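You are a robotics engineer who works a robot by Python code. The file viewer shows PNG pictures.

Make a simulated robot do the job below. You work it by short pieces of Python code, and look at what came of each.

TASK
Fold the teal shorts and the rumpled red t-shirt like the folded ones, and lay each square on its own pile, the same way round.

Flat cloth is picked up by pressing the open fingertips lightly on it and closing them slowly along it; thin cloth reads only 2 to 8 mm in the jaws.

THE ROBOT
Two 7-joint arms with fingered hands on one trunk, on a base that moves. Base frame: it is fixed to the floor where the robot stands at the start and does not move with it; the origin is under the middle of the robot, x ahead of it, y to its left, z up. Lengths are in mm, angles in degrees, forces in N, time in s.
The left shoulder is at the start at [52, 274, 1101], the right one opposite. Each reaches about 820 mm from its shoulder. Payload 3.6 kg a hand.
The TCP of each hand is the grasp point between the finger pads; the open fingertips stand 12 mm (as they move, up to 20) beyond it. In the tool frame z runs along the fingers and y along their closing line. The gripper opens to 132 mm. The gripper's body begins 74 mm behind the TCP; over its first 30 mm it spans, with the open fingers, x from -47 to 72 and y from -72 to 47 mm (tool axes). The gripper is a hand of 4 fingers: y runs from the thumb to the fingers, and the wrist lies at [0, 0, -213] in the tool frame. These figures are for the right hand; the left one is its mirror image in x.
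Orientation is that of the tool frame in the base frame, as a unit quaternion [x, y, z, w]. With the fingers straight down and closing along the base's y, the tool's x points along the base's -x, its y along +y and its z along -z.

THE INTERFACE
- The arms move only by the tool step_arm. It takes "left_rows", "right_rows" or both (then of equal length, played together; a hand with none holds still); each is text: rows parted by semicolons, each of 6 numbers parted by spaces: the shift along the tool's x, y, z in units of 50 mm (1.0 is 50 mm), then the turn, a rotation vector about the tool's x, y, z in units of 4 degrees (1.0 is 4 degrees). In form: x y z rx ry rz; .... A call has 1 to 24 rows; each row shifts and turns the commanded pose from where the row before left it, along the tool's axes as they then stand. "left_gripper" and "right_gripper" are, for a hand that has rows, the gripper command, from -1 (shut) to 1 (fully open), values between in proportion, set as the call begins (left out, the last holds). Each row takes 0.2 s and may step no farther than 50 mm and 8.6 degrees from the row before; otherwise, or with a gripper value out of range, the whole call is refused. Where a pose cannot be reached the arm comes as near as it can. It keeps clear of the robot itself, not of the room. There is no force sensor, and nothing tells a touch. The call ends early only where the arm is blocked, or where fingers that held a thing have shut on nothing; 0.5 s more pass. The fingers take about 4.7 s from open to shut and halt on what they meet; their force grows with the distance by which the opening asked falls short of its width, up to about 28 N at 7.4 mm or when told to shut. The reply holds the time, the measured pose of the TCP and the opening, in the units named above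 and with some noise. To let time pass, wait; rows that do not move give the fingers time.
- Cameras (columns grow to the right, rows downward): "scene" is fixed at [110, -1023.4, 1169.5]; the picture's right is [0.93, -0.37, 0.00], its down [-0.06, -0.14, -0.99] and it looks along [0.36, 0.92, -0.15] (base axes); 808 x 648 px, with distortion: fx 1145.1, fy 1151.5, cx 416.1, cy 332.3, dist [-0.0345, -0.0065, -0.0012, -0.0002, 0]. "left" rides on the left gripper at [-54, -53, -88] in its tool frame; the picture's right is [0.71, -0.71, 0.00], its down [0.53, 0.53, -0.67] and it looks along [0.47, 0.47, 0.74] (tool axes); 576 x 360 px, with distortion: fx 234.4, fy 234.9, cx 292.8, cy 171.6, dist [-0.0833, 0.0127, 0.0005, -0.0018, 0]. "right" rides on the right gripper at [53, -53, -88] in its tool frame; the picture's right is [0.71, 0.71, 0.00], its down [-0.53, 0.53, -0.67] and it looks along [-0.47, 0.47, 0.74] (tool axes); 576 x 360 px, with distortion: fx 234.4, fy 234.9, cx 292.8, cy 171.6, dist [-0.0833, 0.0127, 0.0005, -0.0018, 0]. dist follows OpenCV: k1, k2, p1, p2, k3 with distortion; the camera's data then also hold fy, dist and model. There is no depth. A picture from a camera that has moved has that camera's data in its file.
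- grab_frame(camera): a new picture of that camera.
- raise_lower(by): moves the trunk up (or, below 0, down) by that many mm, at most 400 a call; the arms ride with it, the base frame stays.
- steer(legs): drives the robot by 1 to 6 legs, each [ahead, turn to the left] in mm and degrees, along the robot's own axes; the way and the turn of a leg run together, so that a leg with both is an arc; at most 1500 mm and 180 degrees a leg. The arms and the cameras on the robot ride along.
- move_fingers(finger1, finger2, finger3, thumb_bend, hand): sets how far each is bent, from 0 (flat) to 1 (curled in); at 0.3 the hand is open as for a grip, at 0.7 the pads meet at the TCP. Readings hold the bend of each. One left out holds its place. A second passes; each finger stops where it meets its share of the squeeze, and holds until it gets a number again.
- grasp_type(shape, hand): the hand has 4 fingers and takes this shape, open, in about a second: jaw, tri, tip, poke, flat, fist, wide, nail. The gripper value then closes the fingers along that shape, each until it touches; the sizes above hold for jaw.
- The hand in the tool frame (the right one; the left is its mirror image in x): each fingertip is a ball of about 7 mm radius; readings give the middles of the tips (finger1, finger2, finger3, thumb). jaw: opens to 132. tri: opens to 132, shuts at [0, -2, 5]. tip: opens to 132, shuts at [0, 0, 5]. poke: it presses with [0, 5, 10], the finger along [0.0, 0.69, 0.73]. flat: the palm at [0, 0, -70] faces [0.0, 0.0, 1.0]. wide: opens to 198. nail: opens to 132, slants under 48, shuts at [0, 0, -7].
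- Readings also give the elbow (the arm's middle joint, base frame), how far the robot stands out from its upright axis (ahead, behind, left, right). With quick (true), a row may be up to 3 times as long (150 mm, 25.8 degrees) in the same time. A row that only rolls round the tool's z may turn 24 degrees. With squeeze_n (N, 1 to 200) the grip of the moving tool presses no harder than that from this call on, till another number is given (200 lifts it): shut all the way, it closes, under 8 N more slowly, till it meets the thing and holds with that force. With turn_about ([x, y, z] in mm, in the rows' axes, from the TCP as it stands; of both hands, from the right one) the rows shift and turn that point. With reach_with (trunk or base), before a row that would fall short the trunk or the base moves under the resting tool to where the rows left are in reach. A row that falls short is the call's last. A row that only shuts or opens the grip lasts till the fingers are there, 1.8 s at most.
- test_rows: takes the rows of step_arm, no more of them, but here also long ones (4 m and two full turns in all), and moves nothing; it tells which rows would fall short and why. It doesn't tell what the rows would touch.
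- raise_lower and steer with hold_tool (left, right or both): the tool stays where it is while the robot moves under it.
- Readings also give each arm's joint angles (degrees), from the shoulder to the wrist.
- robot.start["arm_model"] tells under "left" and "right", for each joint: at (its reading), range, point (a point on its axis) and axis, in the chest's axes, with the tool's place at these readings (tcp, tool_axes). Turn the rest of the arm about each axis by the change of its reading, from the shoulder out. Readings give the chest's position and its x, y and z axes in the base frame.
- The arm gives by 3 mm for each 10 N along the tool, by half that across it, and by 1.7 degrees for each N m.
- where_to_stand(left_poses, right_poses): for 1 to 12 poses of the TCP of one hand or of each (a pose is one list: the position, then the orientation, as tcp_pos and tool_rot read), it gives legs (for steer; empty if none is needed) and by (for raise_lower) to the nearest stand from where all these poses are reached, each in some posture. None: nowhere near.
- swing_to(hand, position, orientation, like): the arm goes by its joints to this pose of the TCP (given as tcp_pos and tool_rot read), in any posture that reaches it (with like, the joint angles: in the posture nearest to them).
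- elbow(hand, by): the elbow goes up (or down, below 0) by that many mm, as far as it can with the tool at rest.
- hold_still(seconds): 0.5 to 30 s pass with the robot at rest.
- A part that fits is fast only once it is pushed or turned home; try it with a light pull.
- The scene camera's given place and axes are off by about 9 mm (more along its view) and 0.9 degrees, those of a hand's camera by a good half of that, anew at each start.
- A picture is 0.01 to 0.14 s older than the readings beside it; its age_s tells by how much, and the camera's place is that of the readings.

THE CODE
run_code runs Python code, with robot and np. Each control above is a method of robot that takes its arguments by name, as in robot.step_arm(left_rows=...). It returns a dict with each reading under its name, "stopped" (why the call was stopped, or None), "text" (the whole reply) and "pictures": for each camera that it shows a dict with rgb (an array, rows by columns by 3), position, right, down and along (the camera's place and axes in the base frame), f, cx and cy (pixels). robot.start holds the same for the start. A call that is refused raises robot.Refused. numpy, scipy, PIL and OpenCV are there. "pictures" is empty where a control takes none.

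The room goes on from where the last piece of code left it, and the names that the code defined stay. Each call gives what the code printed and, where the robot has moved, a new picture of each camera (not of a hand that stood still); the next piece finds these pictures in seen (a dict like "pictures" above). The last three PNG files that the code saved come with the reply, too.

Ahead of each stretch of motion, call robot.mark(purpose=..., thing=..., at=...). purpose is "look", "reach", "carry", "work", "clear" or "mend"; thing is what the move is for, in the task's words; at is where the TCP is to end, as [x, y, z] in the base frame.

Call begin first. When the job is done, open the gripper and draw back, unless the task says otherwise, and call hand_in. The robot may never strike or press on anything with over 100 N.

Request:
begin()

```text
The code runs in /workdir/runs/start0.
clock: 0.0
left_tcp_pos: [442.2, 220.2, 1103.0]
left_tool_rot: [0.001, 1.0, -0.003, 0.001]
left_finger_gap: 131.9
left_shape: jaw
left_bend: [0.3, 0.3, 0.3, 0.3]
left_fingertips: [[-72.9, -0.2, 4.8], [0.5, 72.4, 4.5], [72.5, 0.7, 5.4], [-0.6, -73.2, 5.5]]
left_joint angles: [120.1, 65.2, -85.6, 95.3, -58.4, 97.4, -34.3]
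left_elbow: [261.0, 442.0, 1263.0]
right_tcp_pos: [388.4, -147.1, 1052.9]
right_tool_rot: [-0.003, 1.0, -0.003, -0.002]
right_finger_gap: 131.9
right_shape: jaw
right_bend: [0.3, 0.3, 0.3, 0.3]
right_fingertips: [[72.0, -0.3, 5.3], [0.0, 71.7, 5.1], [-72.4, -0.1, 5.1], [0.3, -72.9, 4.8]]
right_joint angles: [106.9, 56.5, -67.8, 108.8, 115.4, -98.3, -11.8]
right_elbow: [306.1, -418.1, 1215.1]
trunk travel left (down, up): [-350.0, 325.0]
robot x, y, heading: [-2.3, -0.4, -0.2]
stands out: [520.0, 260.0, 520.0, 480.0]
chest position: [13.9, -0.0, 1073.2]
chest axes: [[0.998, 0.0, -0.0633], [0.0, 1.0, 0.0], [0.0633, 0.0, 0.998]]
at 0 s; pictures: scene, right, left
```

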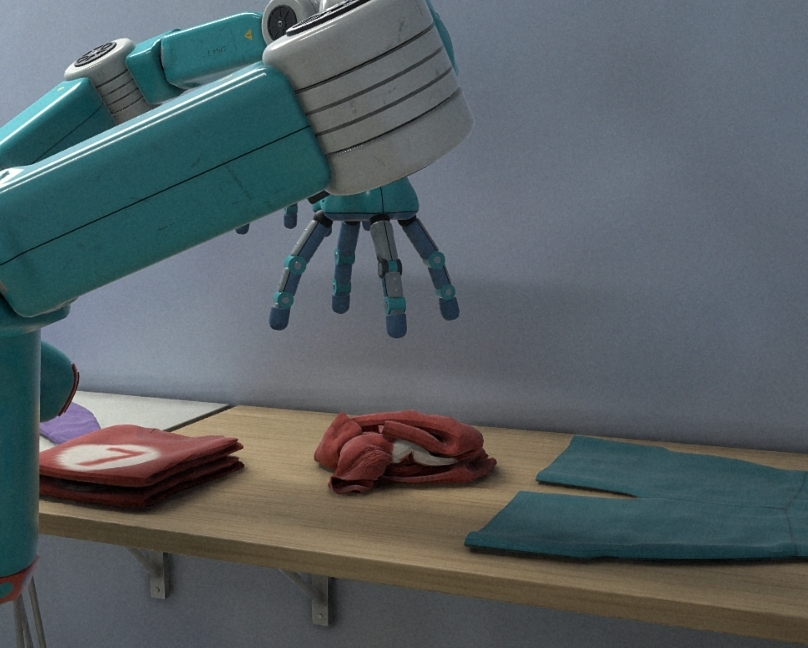

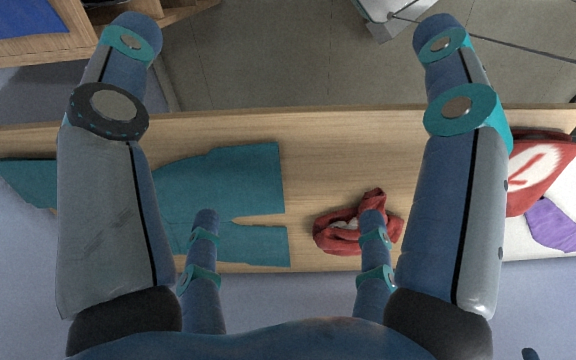

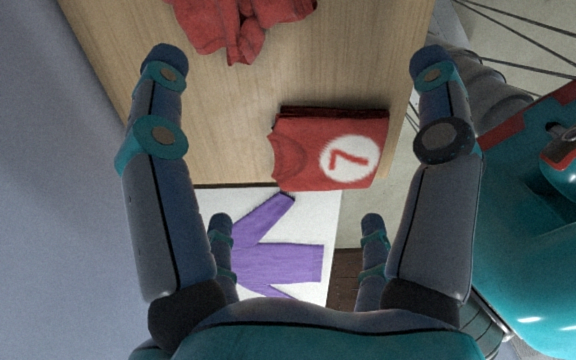

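```python
import numpy as np, cv2
from PIL import Image
print(robot.start.keys())
for k,v in robot.start['pictures'].items():
    print(k,{a:(b if a!='rgb' else b.shape) for a,b in v.items()})
print(robot.start['arm_model'])
print(robot.start['text'])
P=robot.start['pictures']
for k in P:
    im=Image.fromarray(P[k]['rgb']); s=2 if k=='scene' else 3
    im.resize((im.width*s,im.height*s),Image.LANCZOS).save(f'{k}0.png')
print([m for m in dir(robot) if not m.startswith('_')])
```

```text
dict_keys(['stopped', 'text', 'clock', 'left_tcp_pos', 'left_tool_rot', 'left_finger_gap', 'left_shape', 'left_bend', 'left_fingertips', 'left_joint angles', 'left_elbow', 'right_tcp_pos', 'right_tool_rot', 'right_finger_gap', 'right_shape', 'right_bend', 'right_fingertips', 'right_joint angles', 'right_elbow', 'trunk travel left (down, up)', 'robot x, y, heading', 'stands out', 'chest position', 'chest axes', 'pictures', 'arm_model'])
scene {'position': array([  110. , -1023.4,  1169.5]), 'right': array([ 0.93  , -0.3676,  0.    ]), 'down': array([-0.0569, -0.1439, -0.988 ]), 'along': array([ 0.3632,  0.9188, -0.1547]), 'f': 1145.1, 'cx': 416.1, 'cy': 332.3, 'fy': 1151.5, 'dist': array([-0.0345, -0.0065, -0.0012, -0.0002,  0.    ]), 'model': 'radial', 'age_s': 0.098, 'rgb': (648, 808, 3)}
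right {'position': array([ 336.5, -201.4, 1140.9]), 'right': array([-0.7104,  0.7038, -0.0024]), 'down': array([0.5263, 0.5336, 0.662 ]), 'along': array([ 0.4672,  0.4691, -0.7495]), 'f': 234.4, 'cx': 292.8, 'cy': 171.6, 'fy': 234.9, 'dist': array([-0.0833,  0.0127,  0.0005, -0.0018,  0.    ]), 'model': 'radial', 'age_s': 0.051, 'rgb': (360, 576, 3)}
left {'position': array([ 495. ,  167.2, 1190. ]), 'right': array([-0.7089, -0.7053,  0.0031]), 'down': array([-0.5267,  0.5324,  0.6628]), 'along': array([-0.4691,  0.4682, -0.7489]), 'f': 234.4, 'cx': 292.8, 'cy': 171.6, 'fy': 234.9, 'dist': array([-0.0833,  0.0127,  0.0005, -0.0018,  0.    ]), 'model': 'radial', 'age_s': 0.044, 'rgb': (360, 576, 3)}
{'left': {'at': [120.1, 65.2, -85.61, 95.3, -58.45, 97.43, -34.27], 'range': [[-66.0, 170.0], [-23.0, 147.0], [-147.0, 147.0], [2.0, 144.0], [-164.0, 164.0], [-115.0, 115.0], [-172.0, 172.0]], 'point': [[18.9, 214.6, 1.5], [36.3, 273.7, 30.3], [90.4, 330.9, 80.9], [234.2, 441.9, 205.5], [303.0, 382.1, 237.5], [410.1, 221.5, 271.0], [413.7, 221.2, 216.1]], 'axis': [[0.0003, -0.9553, -0.2955], [-0.5023, -0.2557, 0.826], [-0.5782, -0.6109, -0.5407], [0.5501, 0.1975, -0.8114], [-0.5466, 0.8198, -0.1709], [0.8259, 0.5614, 0.0517], [-0.0664, 0.0059, 0.9978]], 'slides': [False, False, False, False, False, False, False], 'tcp': [424.2, 220.2, 58.6], 'tool_axes': [[-0.9978, 0.0021, -0.0664], [0.0025, 1.0, -0.0058], [0.0664, -0.0059, -0.9978]]}, 'right': {'at': [106.88, 56.45, -67.84, 108.8, 115.37, -98.32, -11.79], 'range': [[-66.0, 170.0], [-23.0, 147.0], [-147.0, 147.0], [2.0, 144.0], [-164.0, 164.0], [-115.0, 115.0], [-172.0, 172.0]], 'point': [[18.9, -214.6, 1.5], [38.1, -275.0, 26.3], [107.4, -325.3, 63.9], [282.3, -418.3, 160.5], [324.3, -335.8, 188.2], [361.2, -145.8, 217.7], [364.5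, -146.1, 162.8]], 'axis': [[-0.0003, -0.9553, 0.2955], [0.2913, -0.2828, -0.9139], [0.7405, -0.5382, 0.4025], [-0.4982, -0.0376, 0.8662], [0.1883, 0.9705, 0.1505], [0.9782, -0.199, 0.0593], [0.0594, -0.0058, -0.9982]], 'slides': [False, False, False, False, False, False, False], 'tcp': [373.8, -147.0, 5.2], 'tool_axes': [[-0.9982, -0.0054, -0.0593], [-0.0051, 1.0, -0.0061], [0.0594, -0.0058, -0.9982]]}}
clock: 0.0
left_tcp_pos: [442.2, 220.2, 1103.0]
left_tool_rot: [0.001, 1.0, -0.003, 0.001]
left_finger_gap: 131.9
left_shape: jaw
left_bend: [0.3, 0.3, 0.3, 0.3]
left_fingertips: [[-72.9, -0.2, 4.8], [0.5, 72.4, 4.5], [72.5, 0.7, 5.4], [-0.6, -73.2, 5.5]]
left_joint angles: [120.1, 65.2, -85.6, 95.3, -58.4, 97.4, -34.3]
left_elbow: [261.0, 442.0, 1263.0]
right_tcp_pos: [388.4, -147.1, 1052.9]
right_tool_rot: [-0.003, 1.0, -0.003, -0.002]
right_finger_gap: 131.9
right_shape: jaw
right_bend: [0.3, 0.3, 0.3, 0.3]
right_fingertips: [[72.0, -0.3, 5.3], [0.0, 71.7, 5.1], [-72.4, -0.1, 5.1], [0.3, -72.9, 4.8]]
right_joint angles: [106.9, 56.5, -67.8, 108.8, 115.4, -98.3, -11.8]
right_elbow: [306.1, -418.1, 1215.1]
trunk travel left (down, up): [-350.0, 325.0]
robot x, y, heading: [-2.3, -0.4, -0.2]
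stands out: [520.0, 260.0, 520.0, 480.0]
chest position: [13.9, -0.0, 1073.2]
chest axes: [[0.998, 0.0, -0.0633], [0.0, 1.0, 0.0], [0.0633, 0.0, 0.998]]
['Refused', 'start']
at 0 s; pictures: scene0.png, right0.png, left0.png
```

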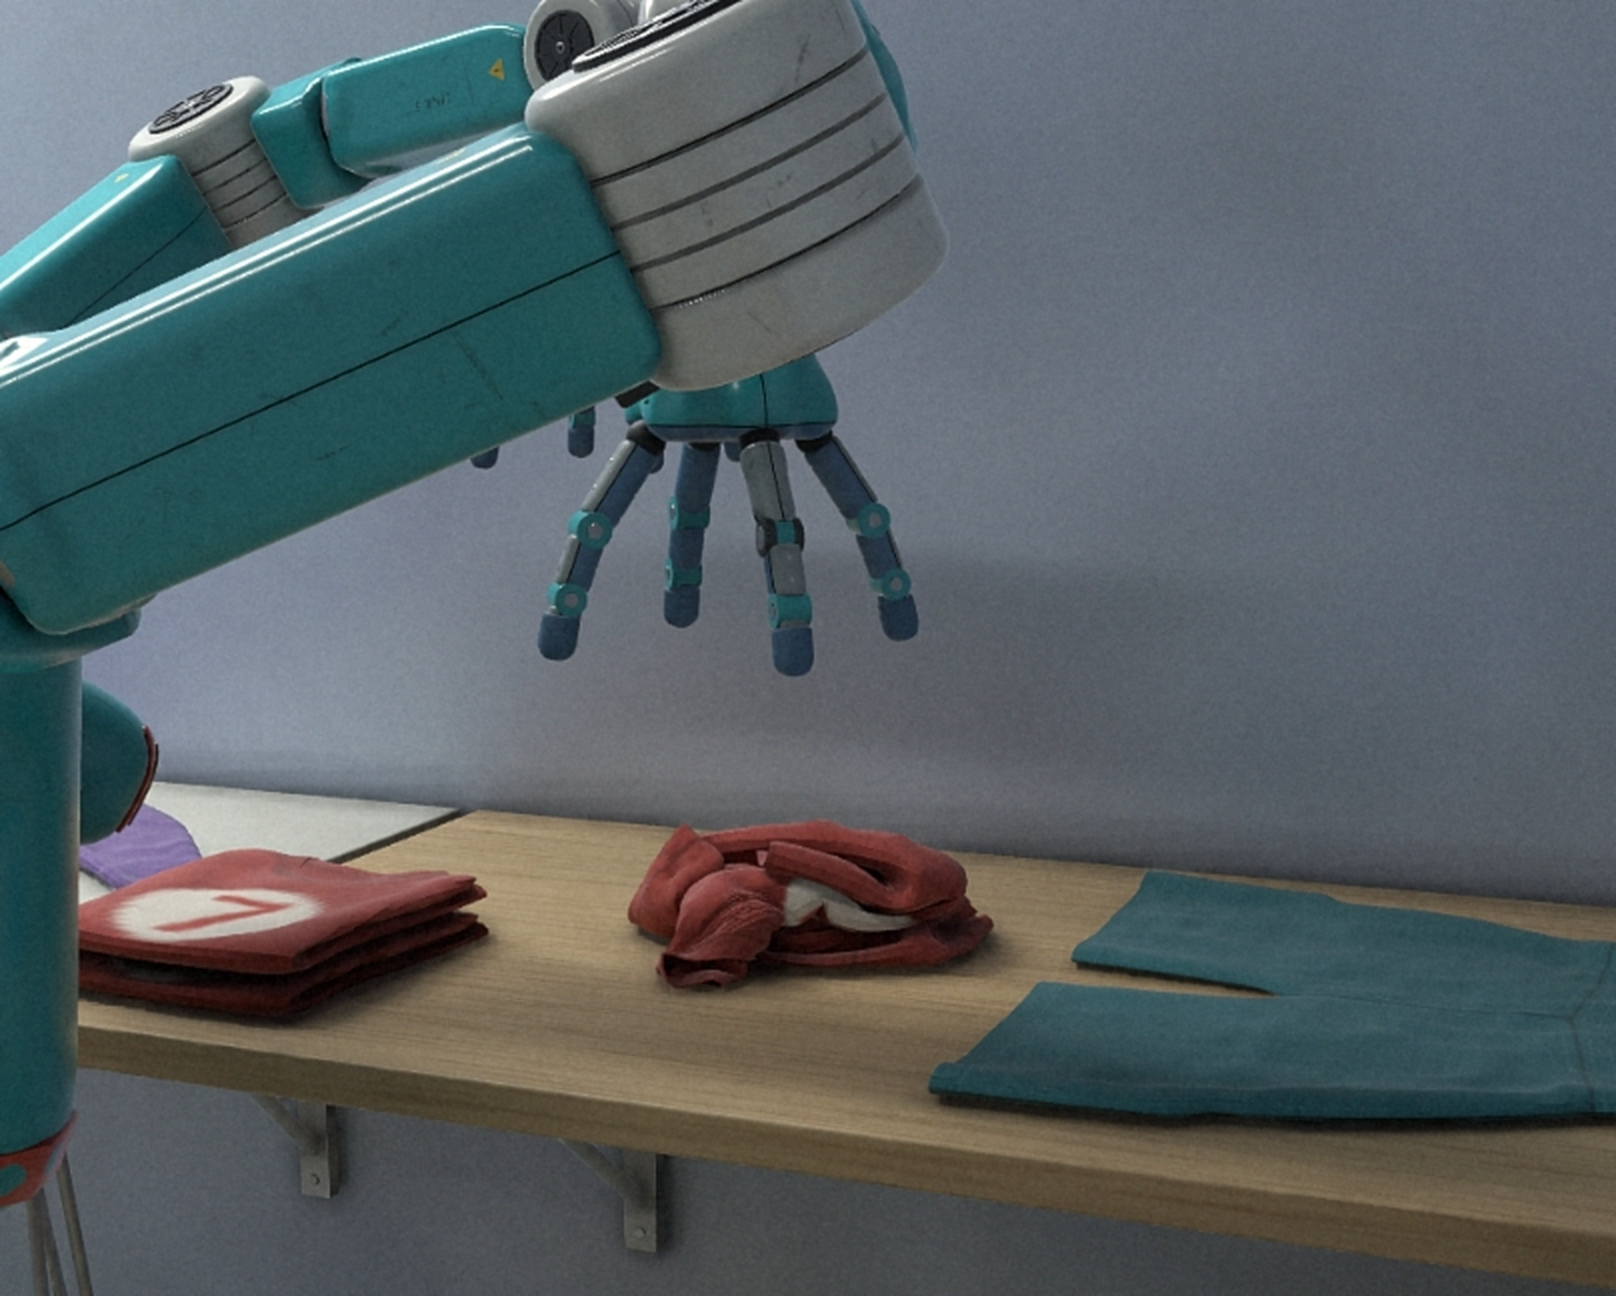

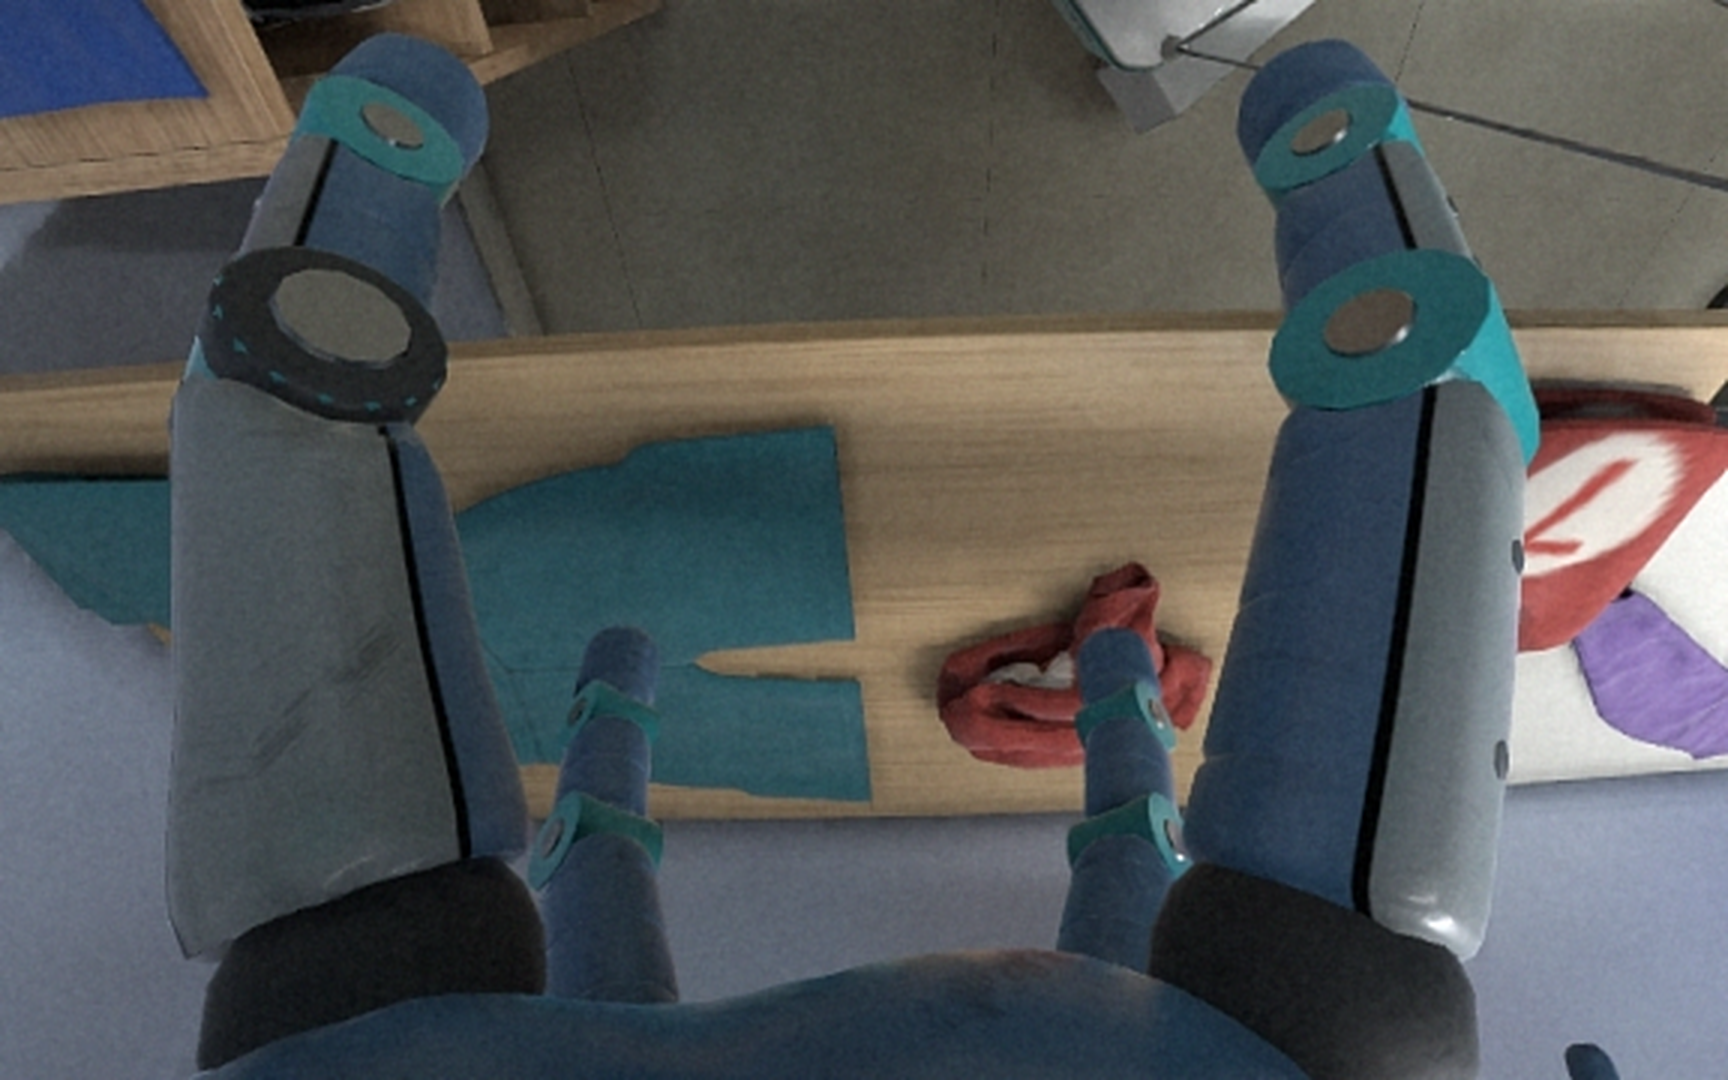

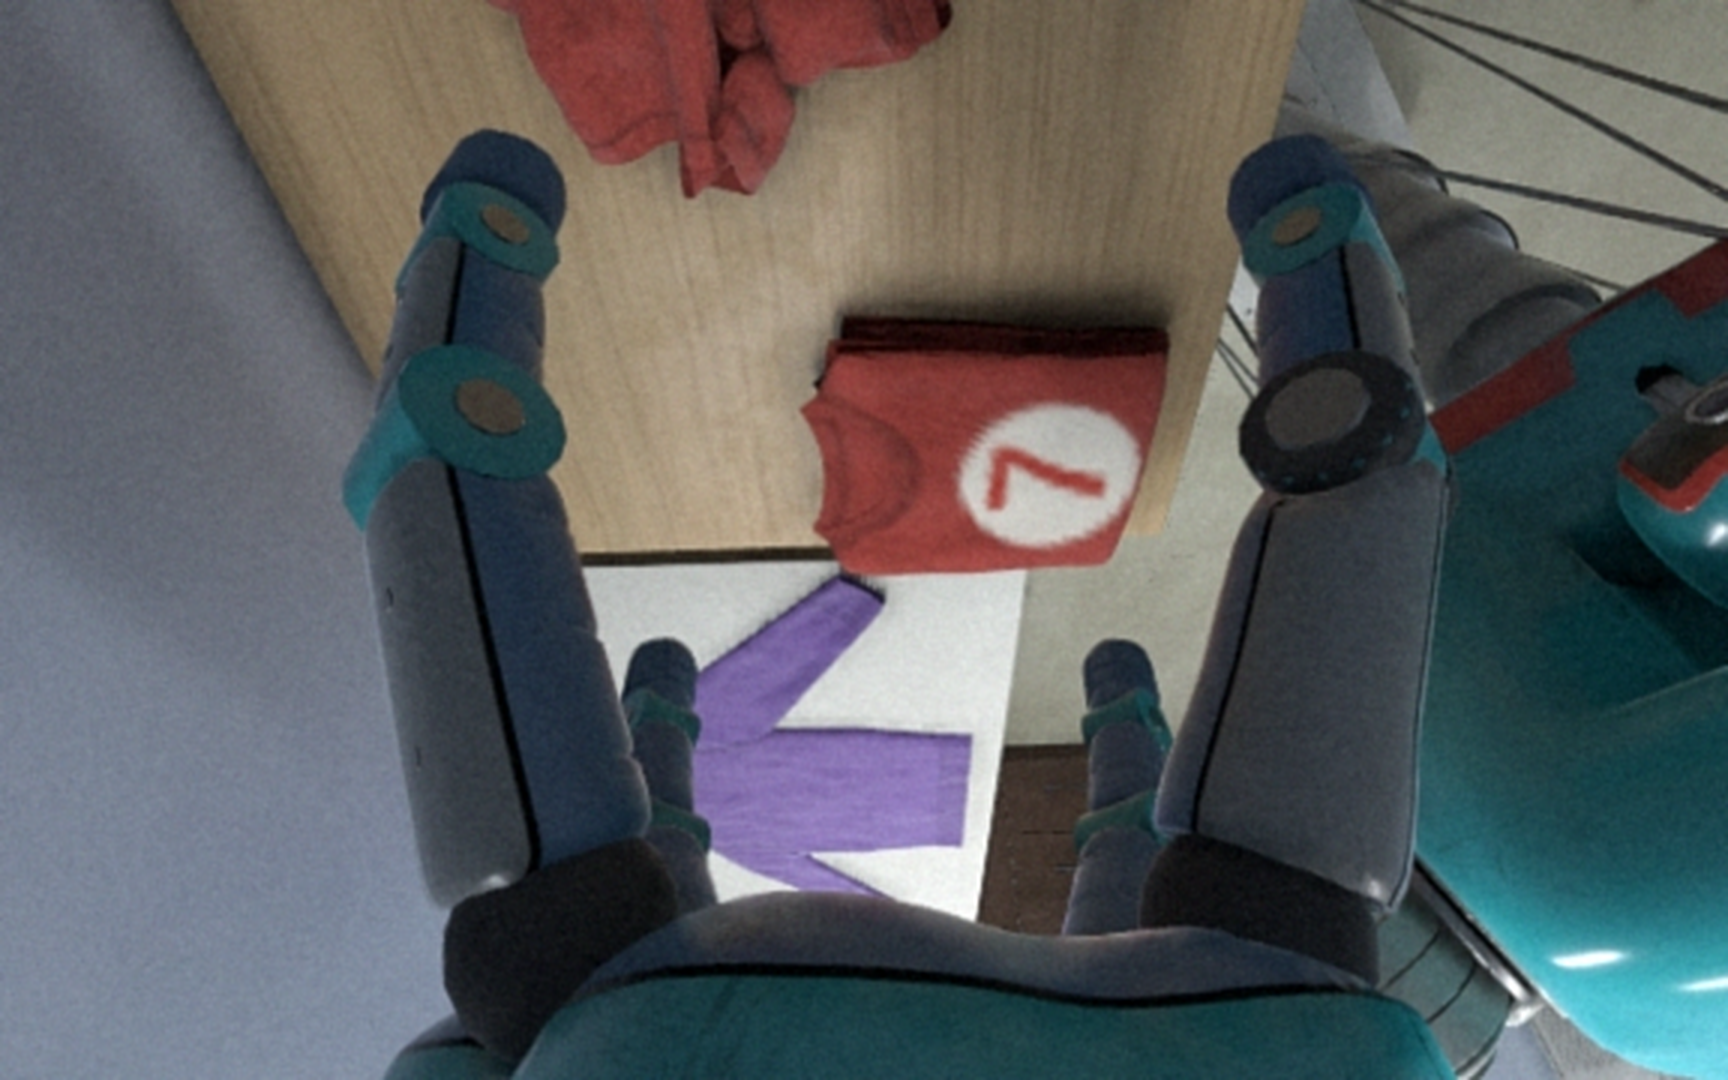

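```python
from scipy.spatial.transform import Rotation as Rot
def K(c): return np.array([[c['f'],0,c['cx']],[0,c.get('fy',c['f']),c['cy']],[0,0,1.]])
def Rc(c): return np.array([c['right'],c['down'],c['along']])
def ray(c,uv):
    p=cv2.undistortPointsIter(np.array([[uv]],float),K(c),np.array(c['dist'],float),None,None,(cv2.TERM_CRITERIA_COUNT|cv2.TERM_CRITERIA_EPS,50,1e-9))[0,0]
    d=Rc(c).T@np.array([p[0],p[1],1.]); return np.array(c['position'],float),d/np.linalg.norm(d)
def onz(c,uv,z):
    o,d=ray(c,uv); return o+d*(z-o[2])/d[2]
def proj(c,X):
    X=np.atleast_2d(np.array(X,float)); q=(X-c['position'])@Rc(c).T
    x=q[:,0]/q[:,2];y=q[:,1]/q[:,2];r2=x*x+y*y;k1,k2,p1,p2,k3=c['dist']
    s=1+k1*r2+k2*r2*r2+k3*r2**3
    u=(x*s+2*p1*x*y+p2*(r2+2*x*x))*c['f']+c['cx']; v=(y*s+p1*(r2+2*y*y)+2*p2*x*y)*c['fy']+c['cy']
    bad=(q[:,2]<1)|(r2>4.5); u[bad]=-1e4; v[bad]=-1e4
    return np.c_[u,v]
def tri(*obs):
    A=np.zeros((3,3));b=np.zeros(3);R=[]
    for c,uv in obs:
        o,d=ray(c,uv);M=np.eye(3)-np.outer(d,d);A+=M;b+=M@o;R.append((o,M))
    X=np.linalg.solve(A,b);return X,[round(float(np.linalg.norm(M@(X-o))),1) for o,M in R]
np.set_printoptions(precision=1,suppress=True)
for s,r in [((465,545),(834,427)),((520,491),(855,638)),((536,480),(860,683)),((574,436),(870,800)),((638,497),(695,662))]:
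    print(tri((P['scene'],s),(P['right'],((r[0]+.5)/3-.5,(r[1]+.5)/3-.5))))
# red pile
for s,l in [((148,480),(1165,352)),((238,440),(826,362)),((237,405),(580,555))]:
    print(tri((P['scene'],s),(P['left'],(l[0]/3,l[1]/3))))
```

```text
(array([534. , -53.7, 793.3]), [10.1, 10.1])
(array([672.9, 100.1, 787.5]), [8.7, 8.7])
(array([721.3, 153.1, 780.5]), [8.6, 8.6])
(array([861.9, 307.6, 785.3]), [7.0, 7.0])
(array([786.9,  28.1, 788.7]), [5.7, 5.7])
(array([264.3, 181.3, 836.1]), [16.8, 16.8])
(array([391.7, 320.7, 832.8]), [17.2, 17.2])
(array([428.1, 534.2, 839. ]), [31.2, 31.2])
at 0 s; pictures: none, as the robot has not moved
```

```python
TH=np.radians(45.)
def setframe(th):
    global TH,EA,EL
    TH=th;EA=np.array([np.cos(TH),np.sin(TH),0]);EL=np.array([-np.sin(TH),np.cos(TH),0])
setframe(TH)
def W(a,l,z): return a*EA+l*EL+np.array([0,0,z])
def S(X): X=np.array(X,float); return np.array([X@EA,X@EL,X[2]])
def ortho(c,z,ar=(100,1000),lr=(-1300,700),s=0.8,grid=100,name=None):
    A=np.arange(ar[1],ar[0],-1/s);L=np.arange(lr[1],lr[0],-1/s)
    LL,AA=np.meshgrid(L,A)
    X=AA[...,None]*EA+LL[...,None]*EL+np.array([0,0,z])
    uv=proj(c,X.reshape(-1,3)).reshape(*AA.shape,2).astype(np.float32)
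    im=cv2.remap(c['rgb'],uv[...,0],uv[...,1],cv2.INTER_CUBIC)
    im=np.ascontiguousarray(im)
    if grid:
        ov=im.copy()
        for a in range(int(np.ceil(ar[0]/grid))*grid,ar[1],grid):
            y=int(round((ar[1]-a)*s));cv2.line(ov,(0,y),(im.shape[1],y),(255,255,0),1);cv2.putText(im,str(a),(2,y-2),0,0.45,(255,255,0),1);cv2.putText(ov,str(a),(2,y-2),0,0.45,(255,255,0),1)
        for l in range(int(np.ceil(lr[0]/grid))*grid,lr[1],grid):
            x=int(round((lr[1]-l)*s));cv2.line(ov,(x,0),(x,im.shape[0]),(255,255,0),1);cv2.putText(im,str(l),(x+2,12),0,0.45,(255,255,0),1);cv2.putText(ov,str(l),(x+2,12),0,0.45,(255,255,0),1)
        im=cv2.addWeighted(im,0.7,ov,0.3,0)
    if name: Image.fromarray(im).save(name)
    return im
for k in P: ortho(P[k],785,name=f'o_{k}.png')
```

```text
at 0 s; pictures: o_scene.png, o_right.png, o_left.png
```

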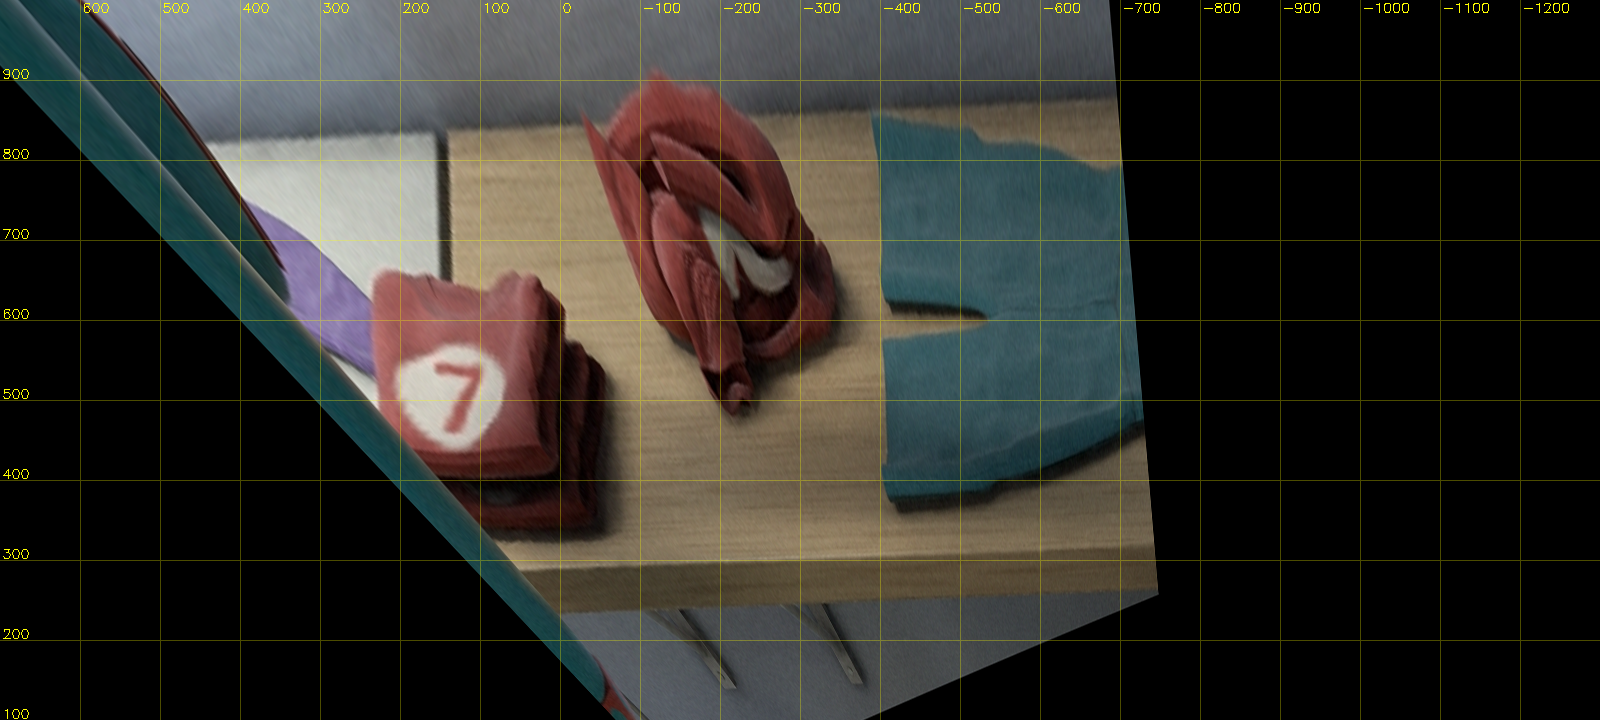

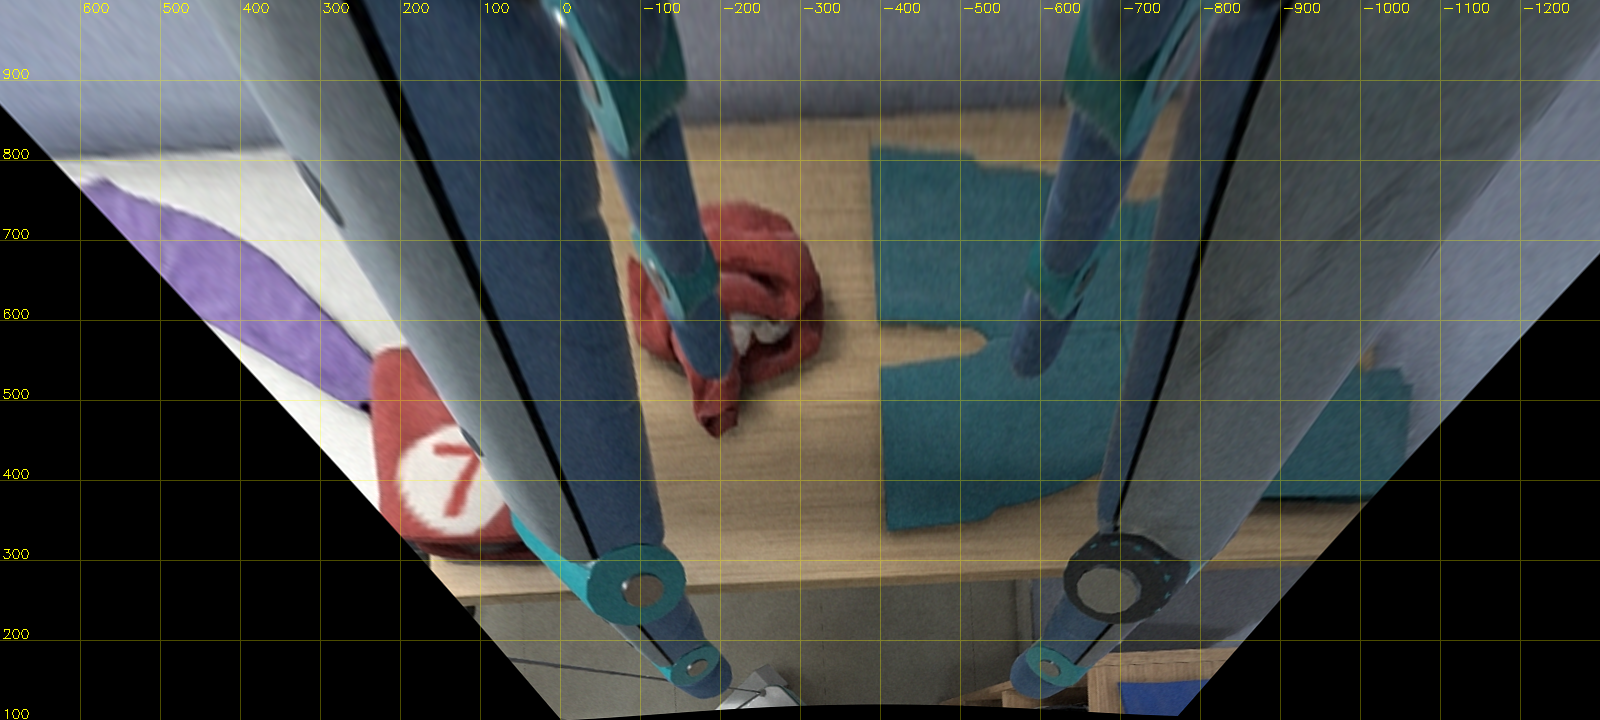

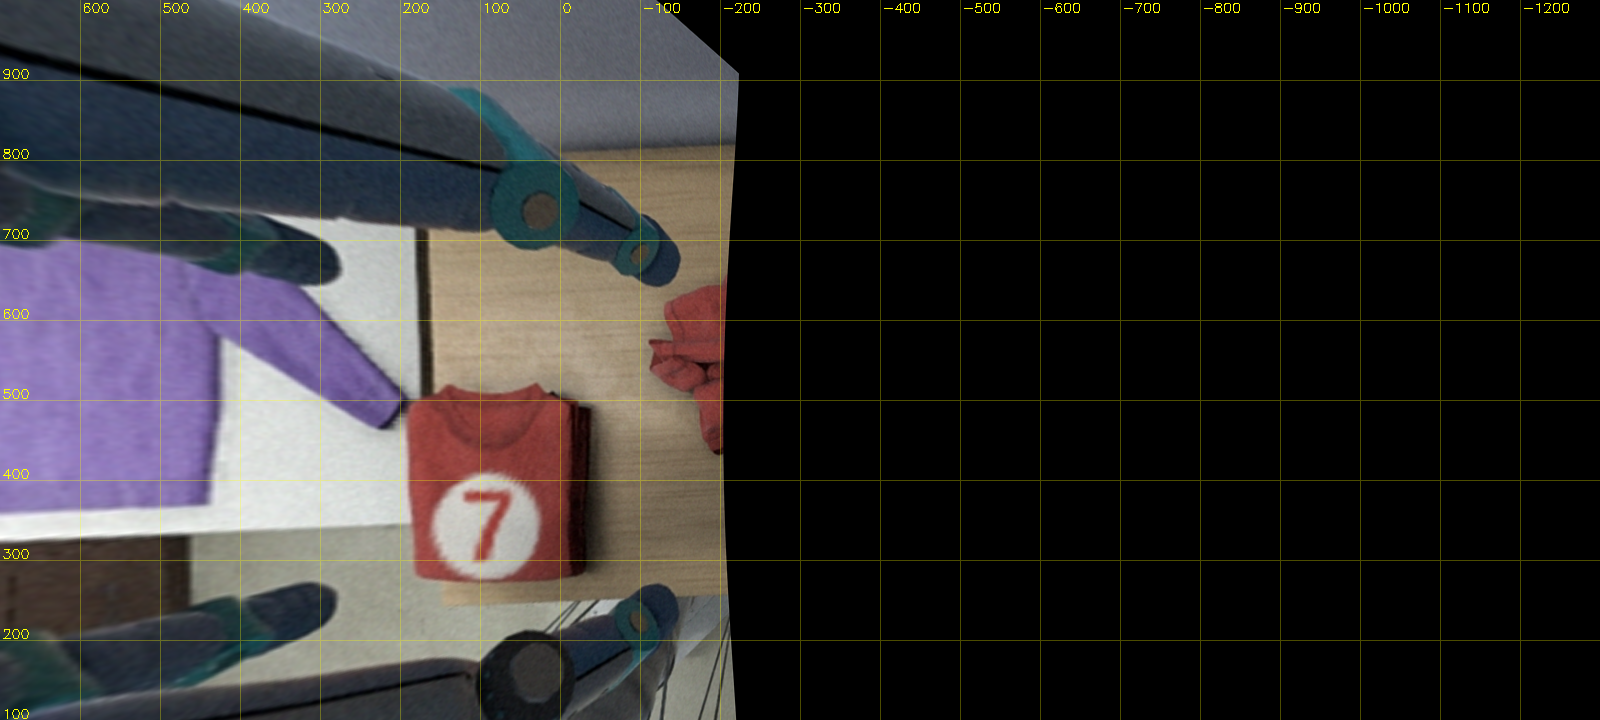

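```python
setframe(np.radians(47.3))
ortho(P['right'],0,ar=(-600,900),lr=(-1800,700),s=0.6,name='o_floor.png')
ortho(P['right'],785,ar=(-100,900),lr=(-1300,300),s=1.0,name='o_right.png')
im=Image.fromarray(P['right']['rgb'][:140,:260]);im.resize((im.width*6,im.height*6),Image.LANCZOS).save('crop.png')
```

```text
at 0 s; pictures: o_floor.png, o_right.png, crop.png
```

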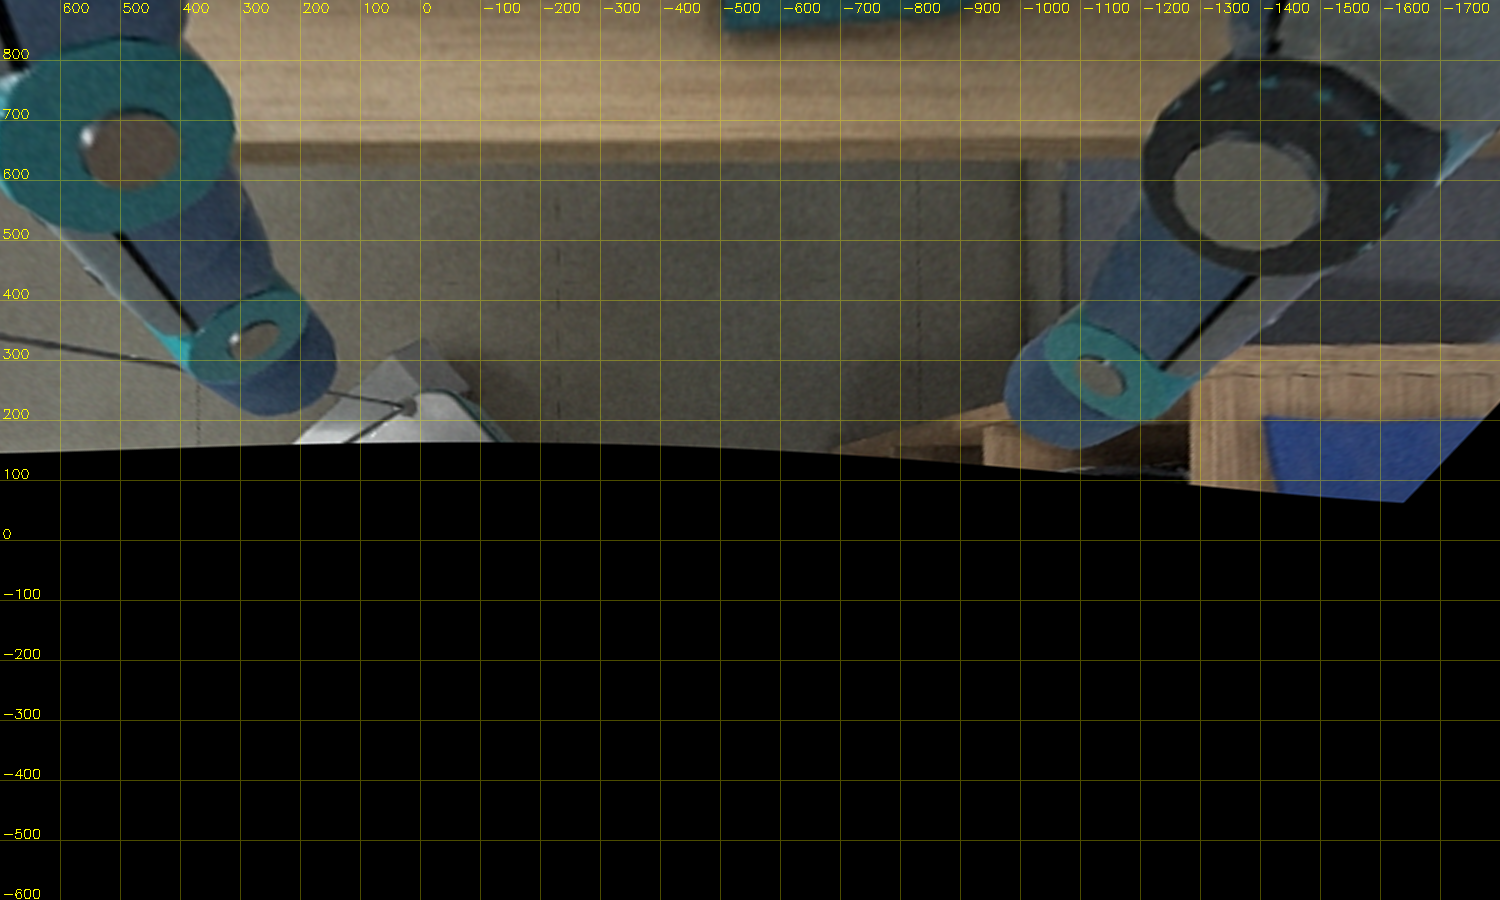

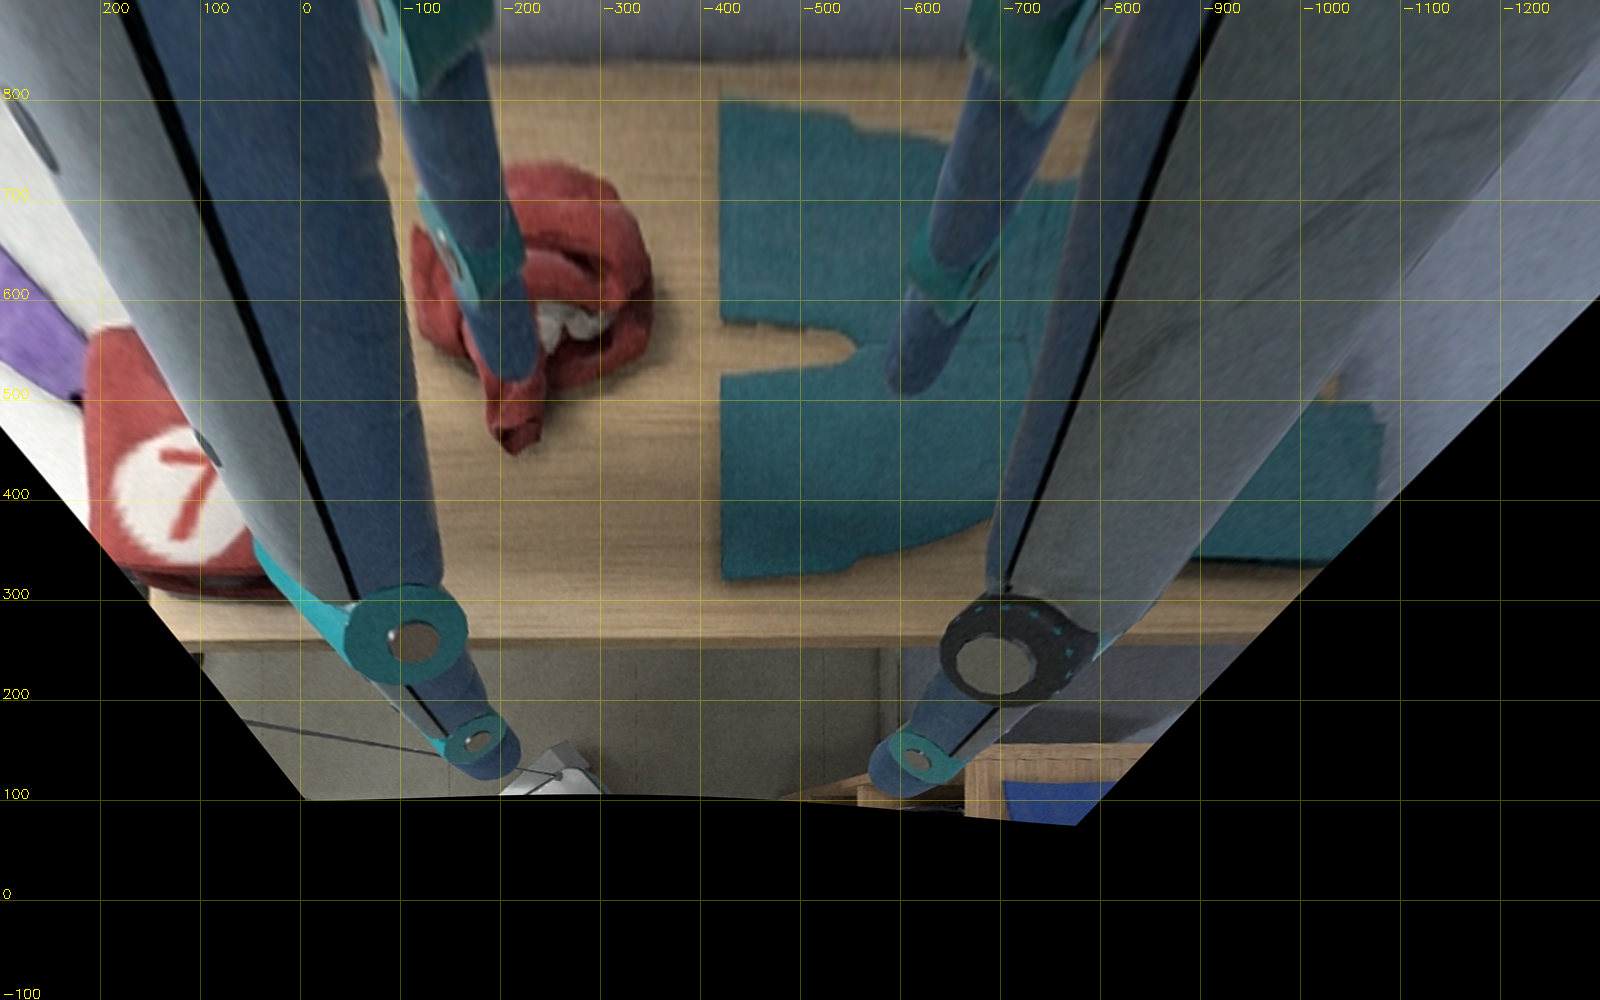

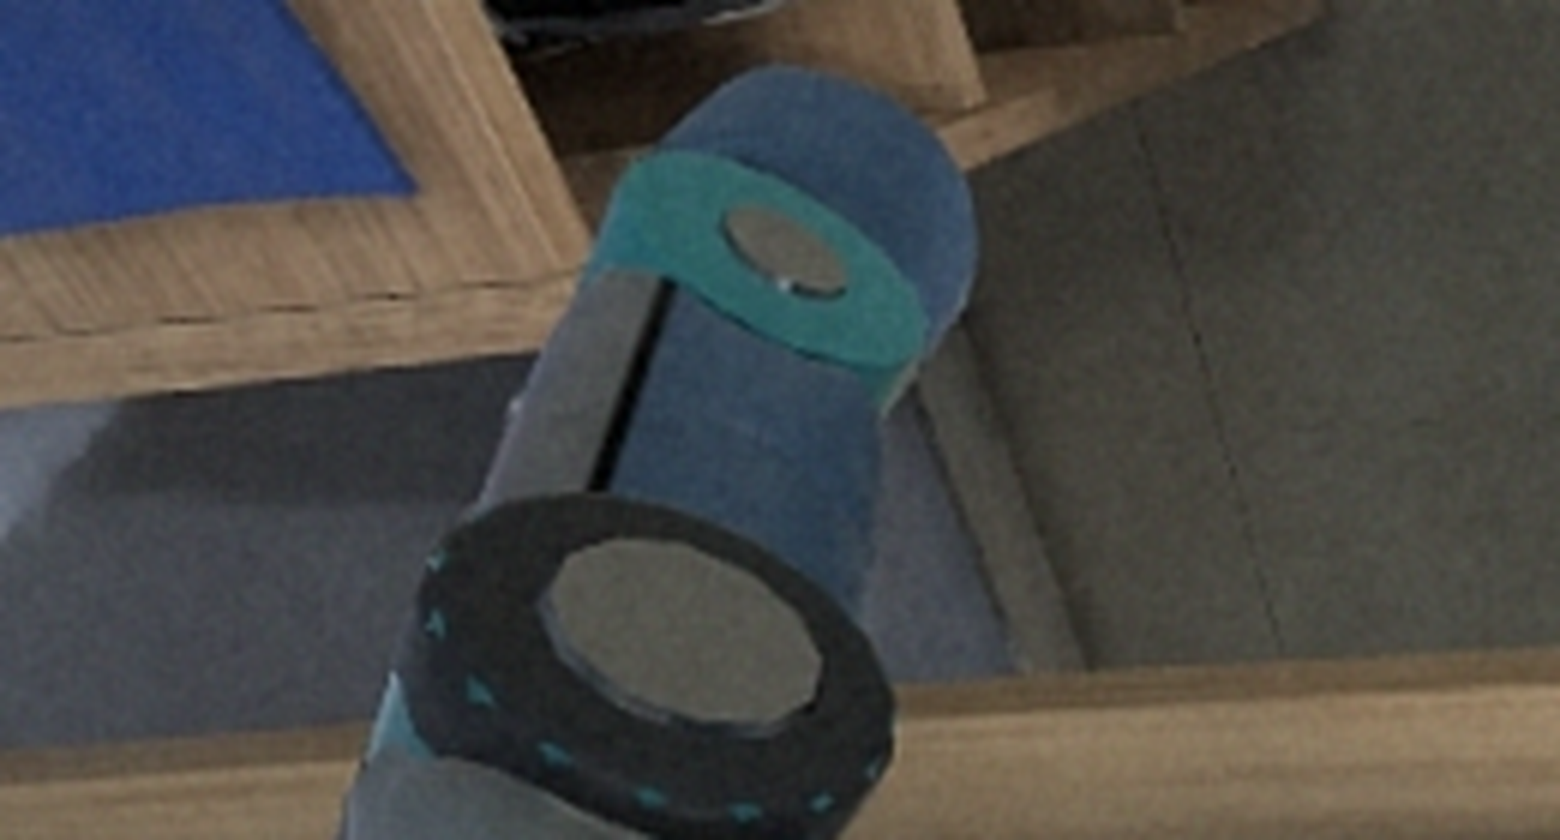

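```python
def quat(R): return Rot.from_matrix(R).as_quat()
R0=np.array([[-1,0,0],[0,1,0],[0,0,-1.]])
def RZ(d): return Rot.from_euler('z',d,degrees=True).as_matrix()
def tool(yaw=0,tilt=0,tdir=0):
    # yaw: in shelf frame (0: closing line along shelf, y to left); tilt: fingers point toward direction tdir (0 = wall, 90 = left)
    ax=np.array([np.sin(np.radians(tdir)),-np.cos(np.radians(tdir)),0])
    T=Rot.from_rotvec(ax*np.radians(tilt)).as_matrix()
    return RZ(np.degrees(TH))@T@RZ(yaw)@R0
def pose(a,l,z,R): return [float(v) for v in W(a,l,z)]+[float(v) for v in quat(R)]
print(tool(0,30,0)[:,2],EA)
for tilt in (0,20,40):
    try:
        r=robot.where_to_stand(left_poses=[pose(770,-450,790,tool(0,tilt)),pose(350,-450,790,tool(0,0))],right_poses=[pose(690,-760,790,tool(0,tilt)),pose(420,-760,790,tool(0,0)),pose(420,-920,830,tool(0,0))])
        print(tilt,r['text'])
    except Exception as e: print(e)
```

```text
[ 0.3  0.4 -0.9] [0.7 0.7 0. ]
0 legs: None
by: None
20 legs: [[0.0, -21.8], [403.9, 0.0], [0.0, 51.8]]
by: 0.0
40 legs: [[0.0, -21.8], [403.9, 0.0], [0.0, 51.8]]
by: 0.0
at 0 s; pictures: scene
```

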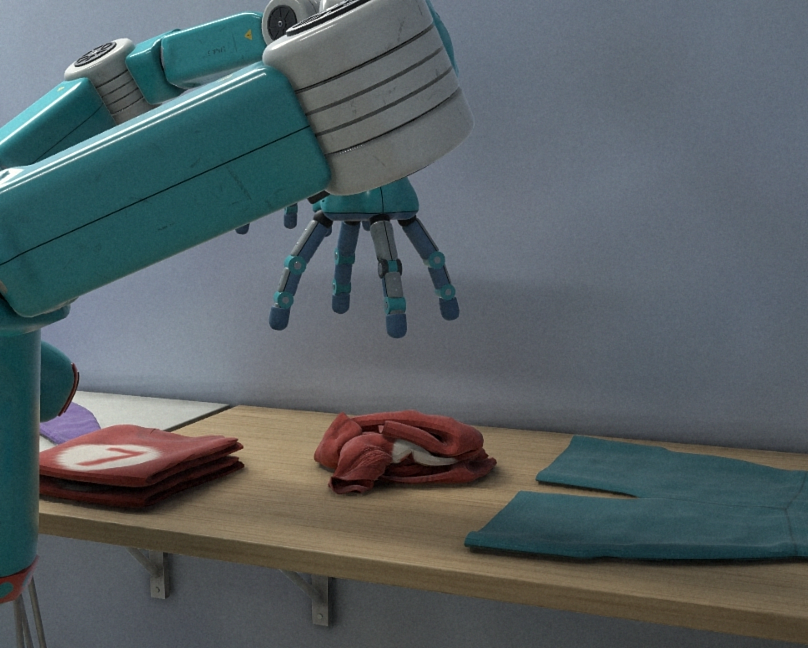

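```python
def p3(u,v): return ((u+.5)/3-.5,(v+.5)/3-.5)
for z in (815,850,900):
    print(z,[onz(P['left'],p3(*q),z) for q in [(1435,420),(1580,335),(1728,250)]])
for uv in [(37,570),(40,330),(79,380),(28,590),(46,648),(18,648)]:
    o,d=ray(P['scene'],uv)
    print(uv,[o+d*(y-o[1])/d[1] for y in (-150,0,150)])
for z in (0,100,200,300):
    print(z,[onz(P['right'],p3(*q),z) for q in [(1140,132),(1120,70),(1172,48),(1728,190)]])
th=TH;setframe(0)
ortho(P['left'],815,ar=(-200,500),lr=(-300,700),s=1.3,name='o_left.png')
setframe(th)
```

```text
815 [array([ 55.1,  77.9, 815. ]), array([ 53.5, -16.3, 815. ]), array([  50.6, -100.8,  815. ])]
850 [array([ 96.2,  86.2, 850. ]), array([ 94.7,   0.8, 850. ]), array([ 92.1, -75.8, 850. ])]
900 [array([154.8,  98.1, 900. ]), array([153.6,  25.3, 900. ]), array([151.4, -40. , 900. ])]
(37, 570) [array([ 146. , -150. ,  858.6]), array([152.2,   0. , 805.2]), array([158.4, 150. , 751.8])]
(40, 330) [array([ 157.6, -150. , 1041.2]), array([ 165.8,    0. , 1019.1]), array([174. , 150. , 997.1])]
(79, 380) [array([ 183.7, -150. , 1002. ]), array([196.4,   0. , 973.2]), array([209.1, 150. , 944.5])]
(28, 590) [array([ 138.7, -150. ,  843.7]), array([143.6,   0. , 787.7]), array([148.5, 150. , 731.8])]
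(46, 648) [array([ 149.2, -150. ,  795.4]), array([155.9,   0. , 731.2]), array([162.6, 150. , 667. ])]
(18, 648) [array([ 128.8, -150. ,  798.7]), array([132.,   0., 735.]), array([135.3, 150. , 671.3])]
0 [array([229.7, 243.2,   0. ]), array([205.1, 152. ,  -0. ]), array([134.3, 178.9,   0. ]), array([-488. ,  999.3,    0. ])]
100 [array([239.1, 204.2, 100. ]), array([216.6, 121. , 100. ]), array([152. , 145.5, 100. ]), array([-415.8,  894.1,  100. ])]
200 [array([248.4, 165.3, 200. ]), array([228.1,  90.1, 200. ]), array([169.7, 112.2, 200. ]), array([-343.5,  788.8,  200. ])]
300 [array([257.8, 126.3, 300. ]), array([239.6,  59.1, 300. ]), array([187.5,  78.9, 300. ]), array([-271.2,  683.6,  300. ])]
at 0 s; pictures: o_left.png
```

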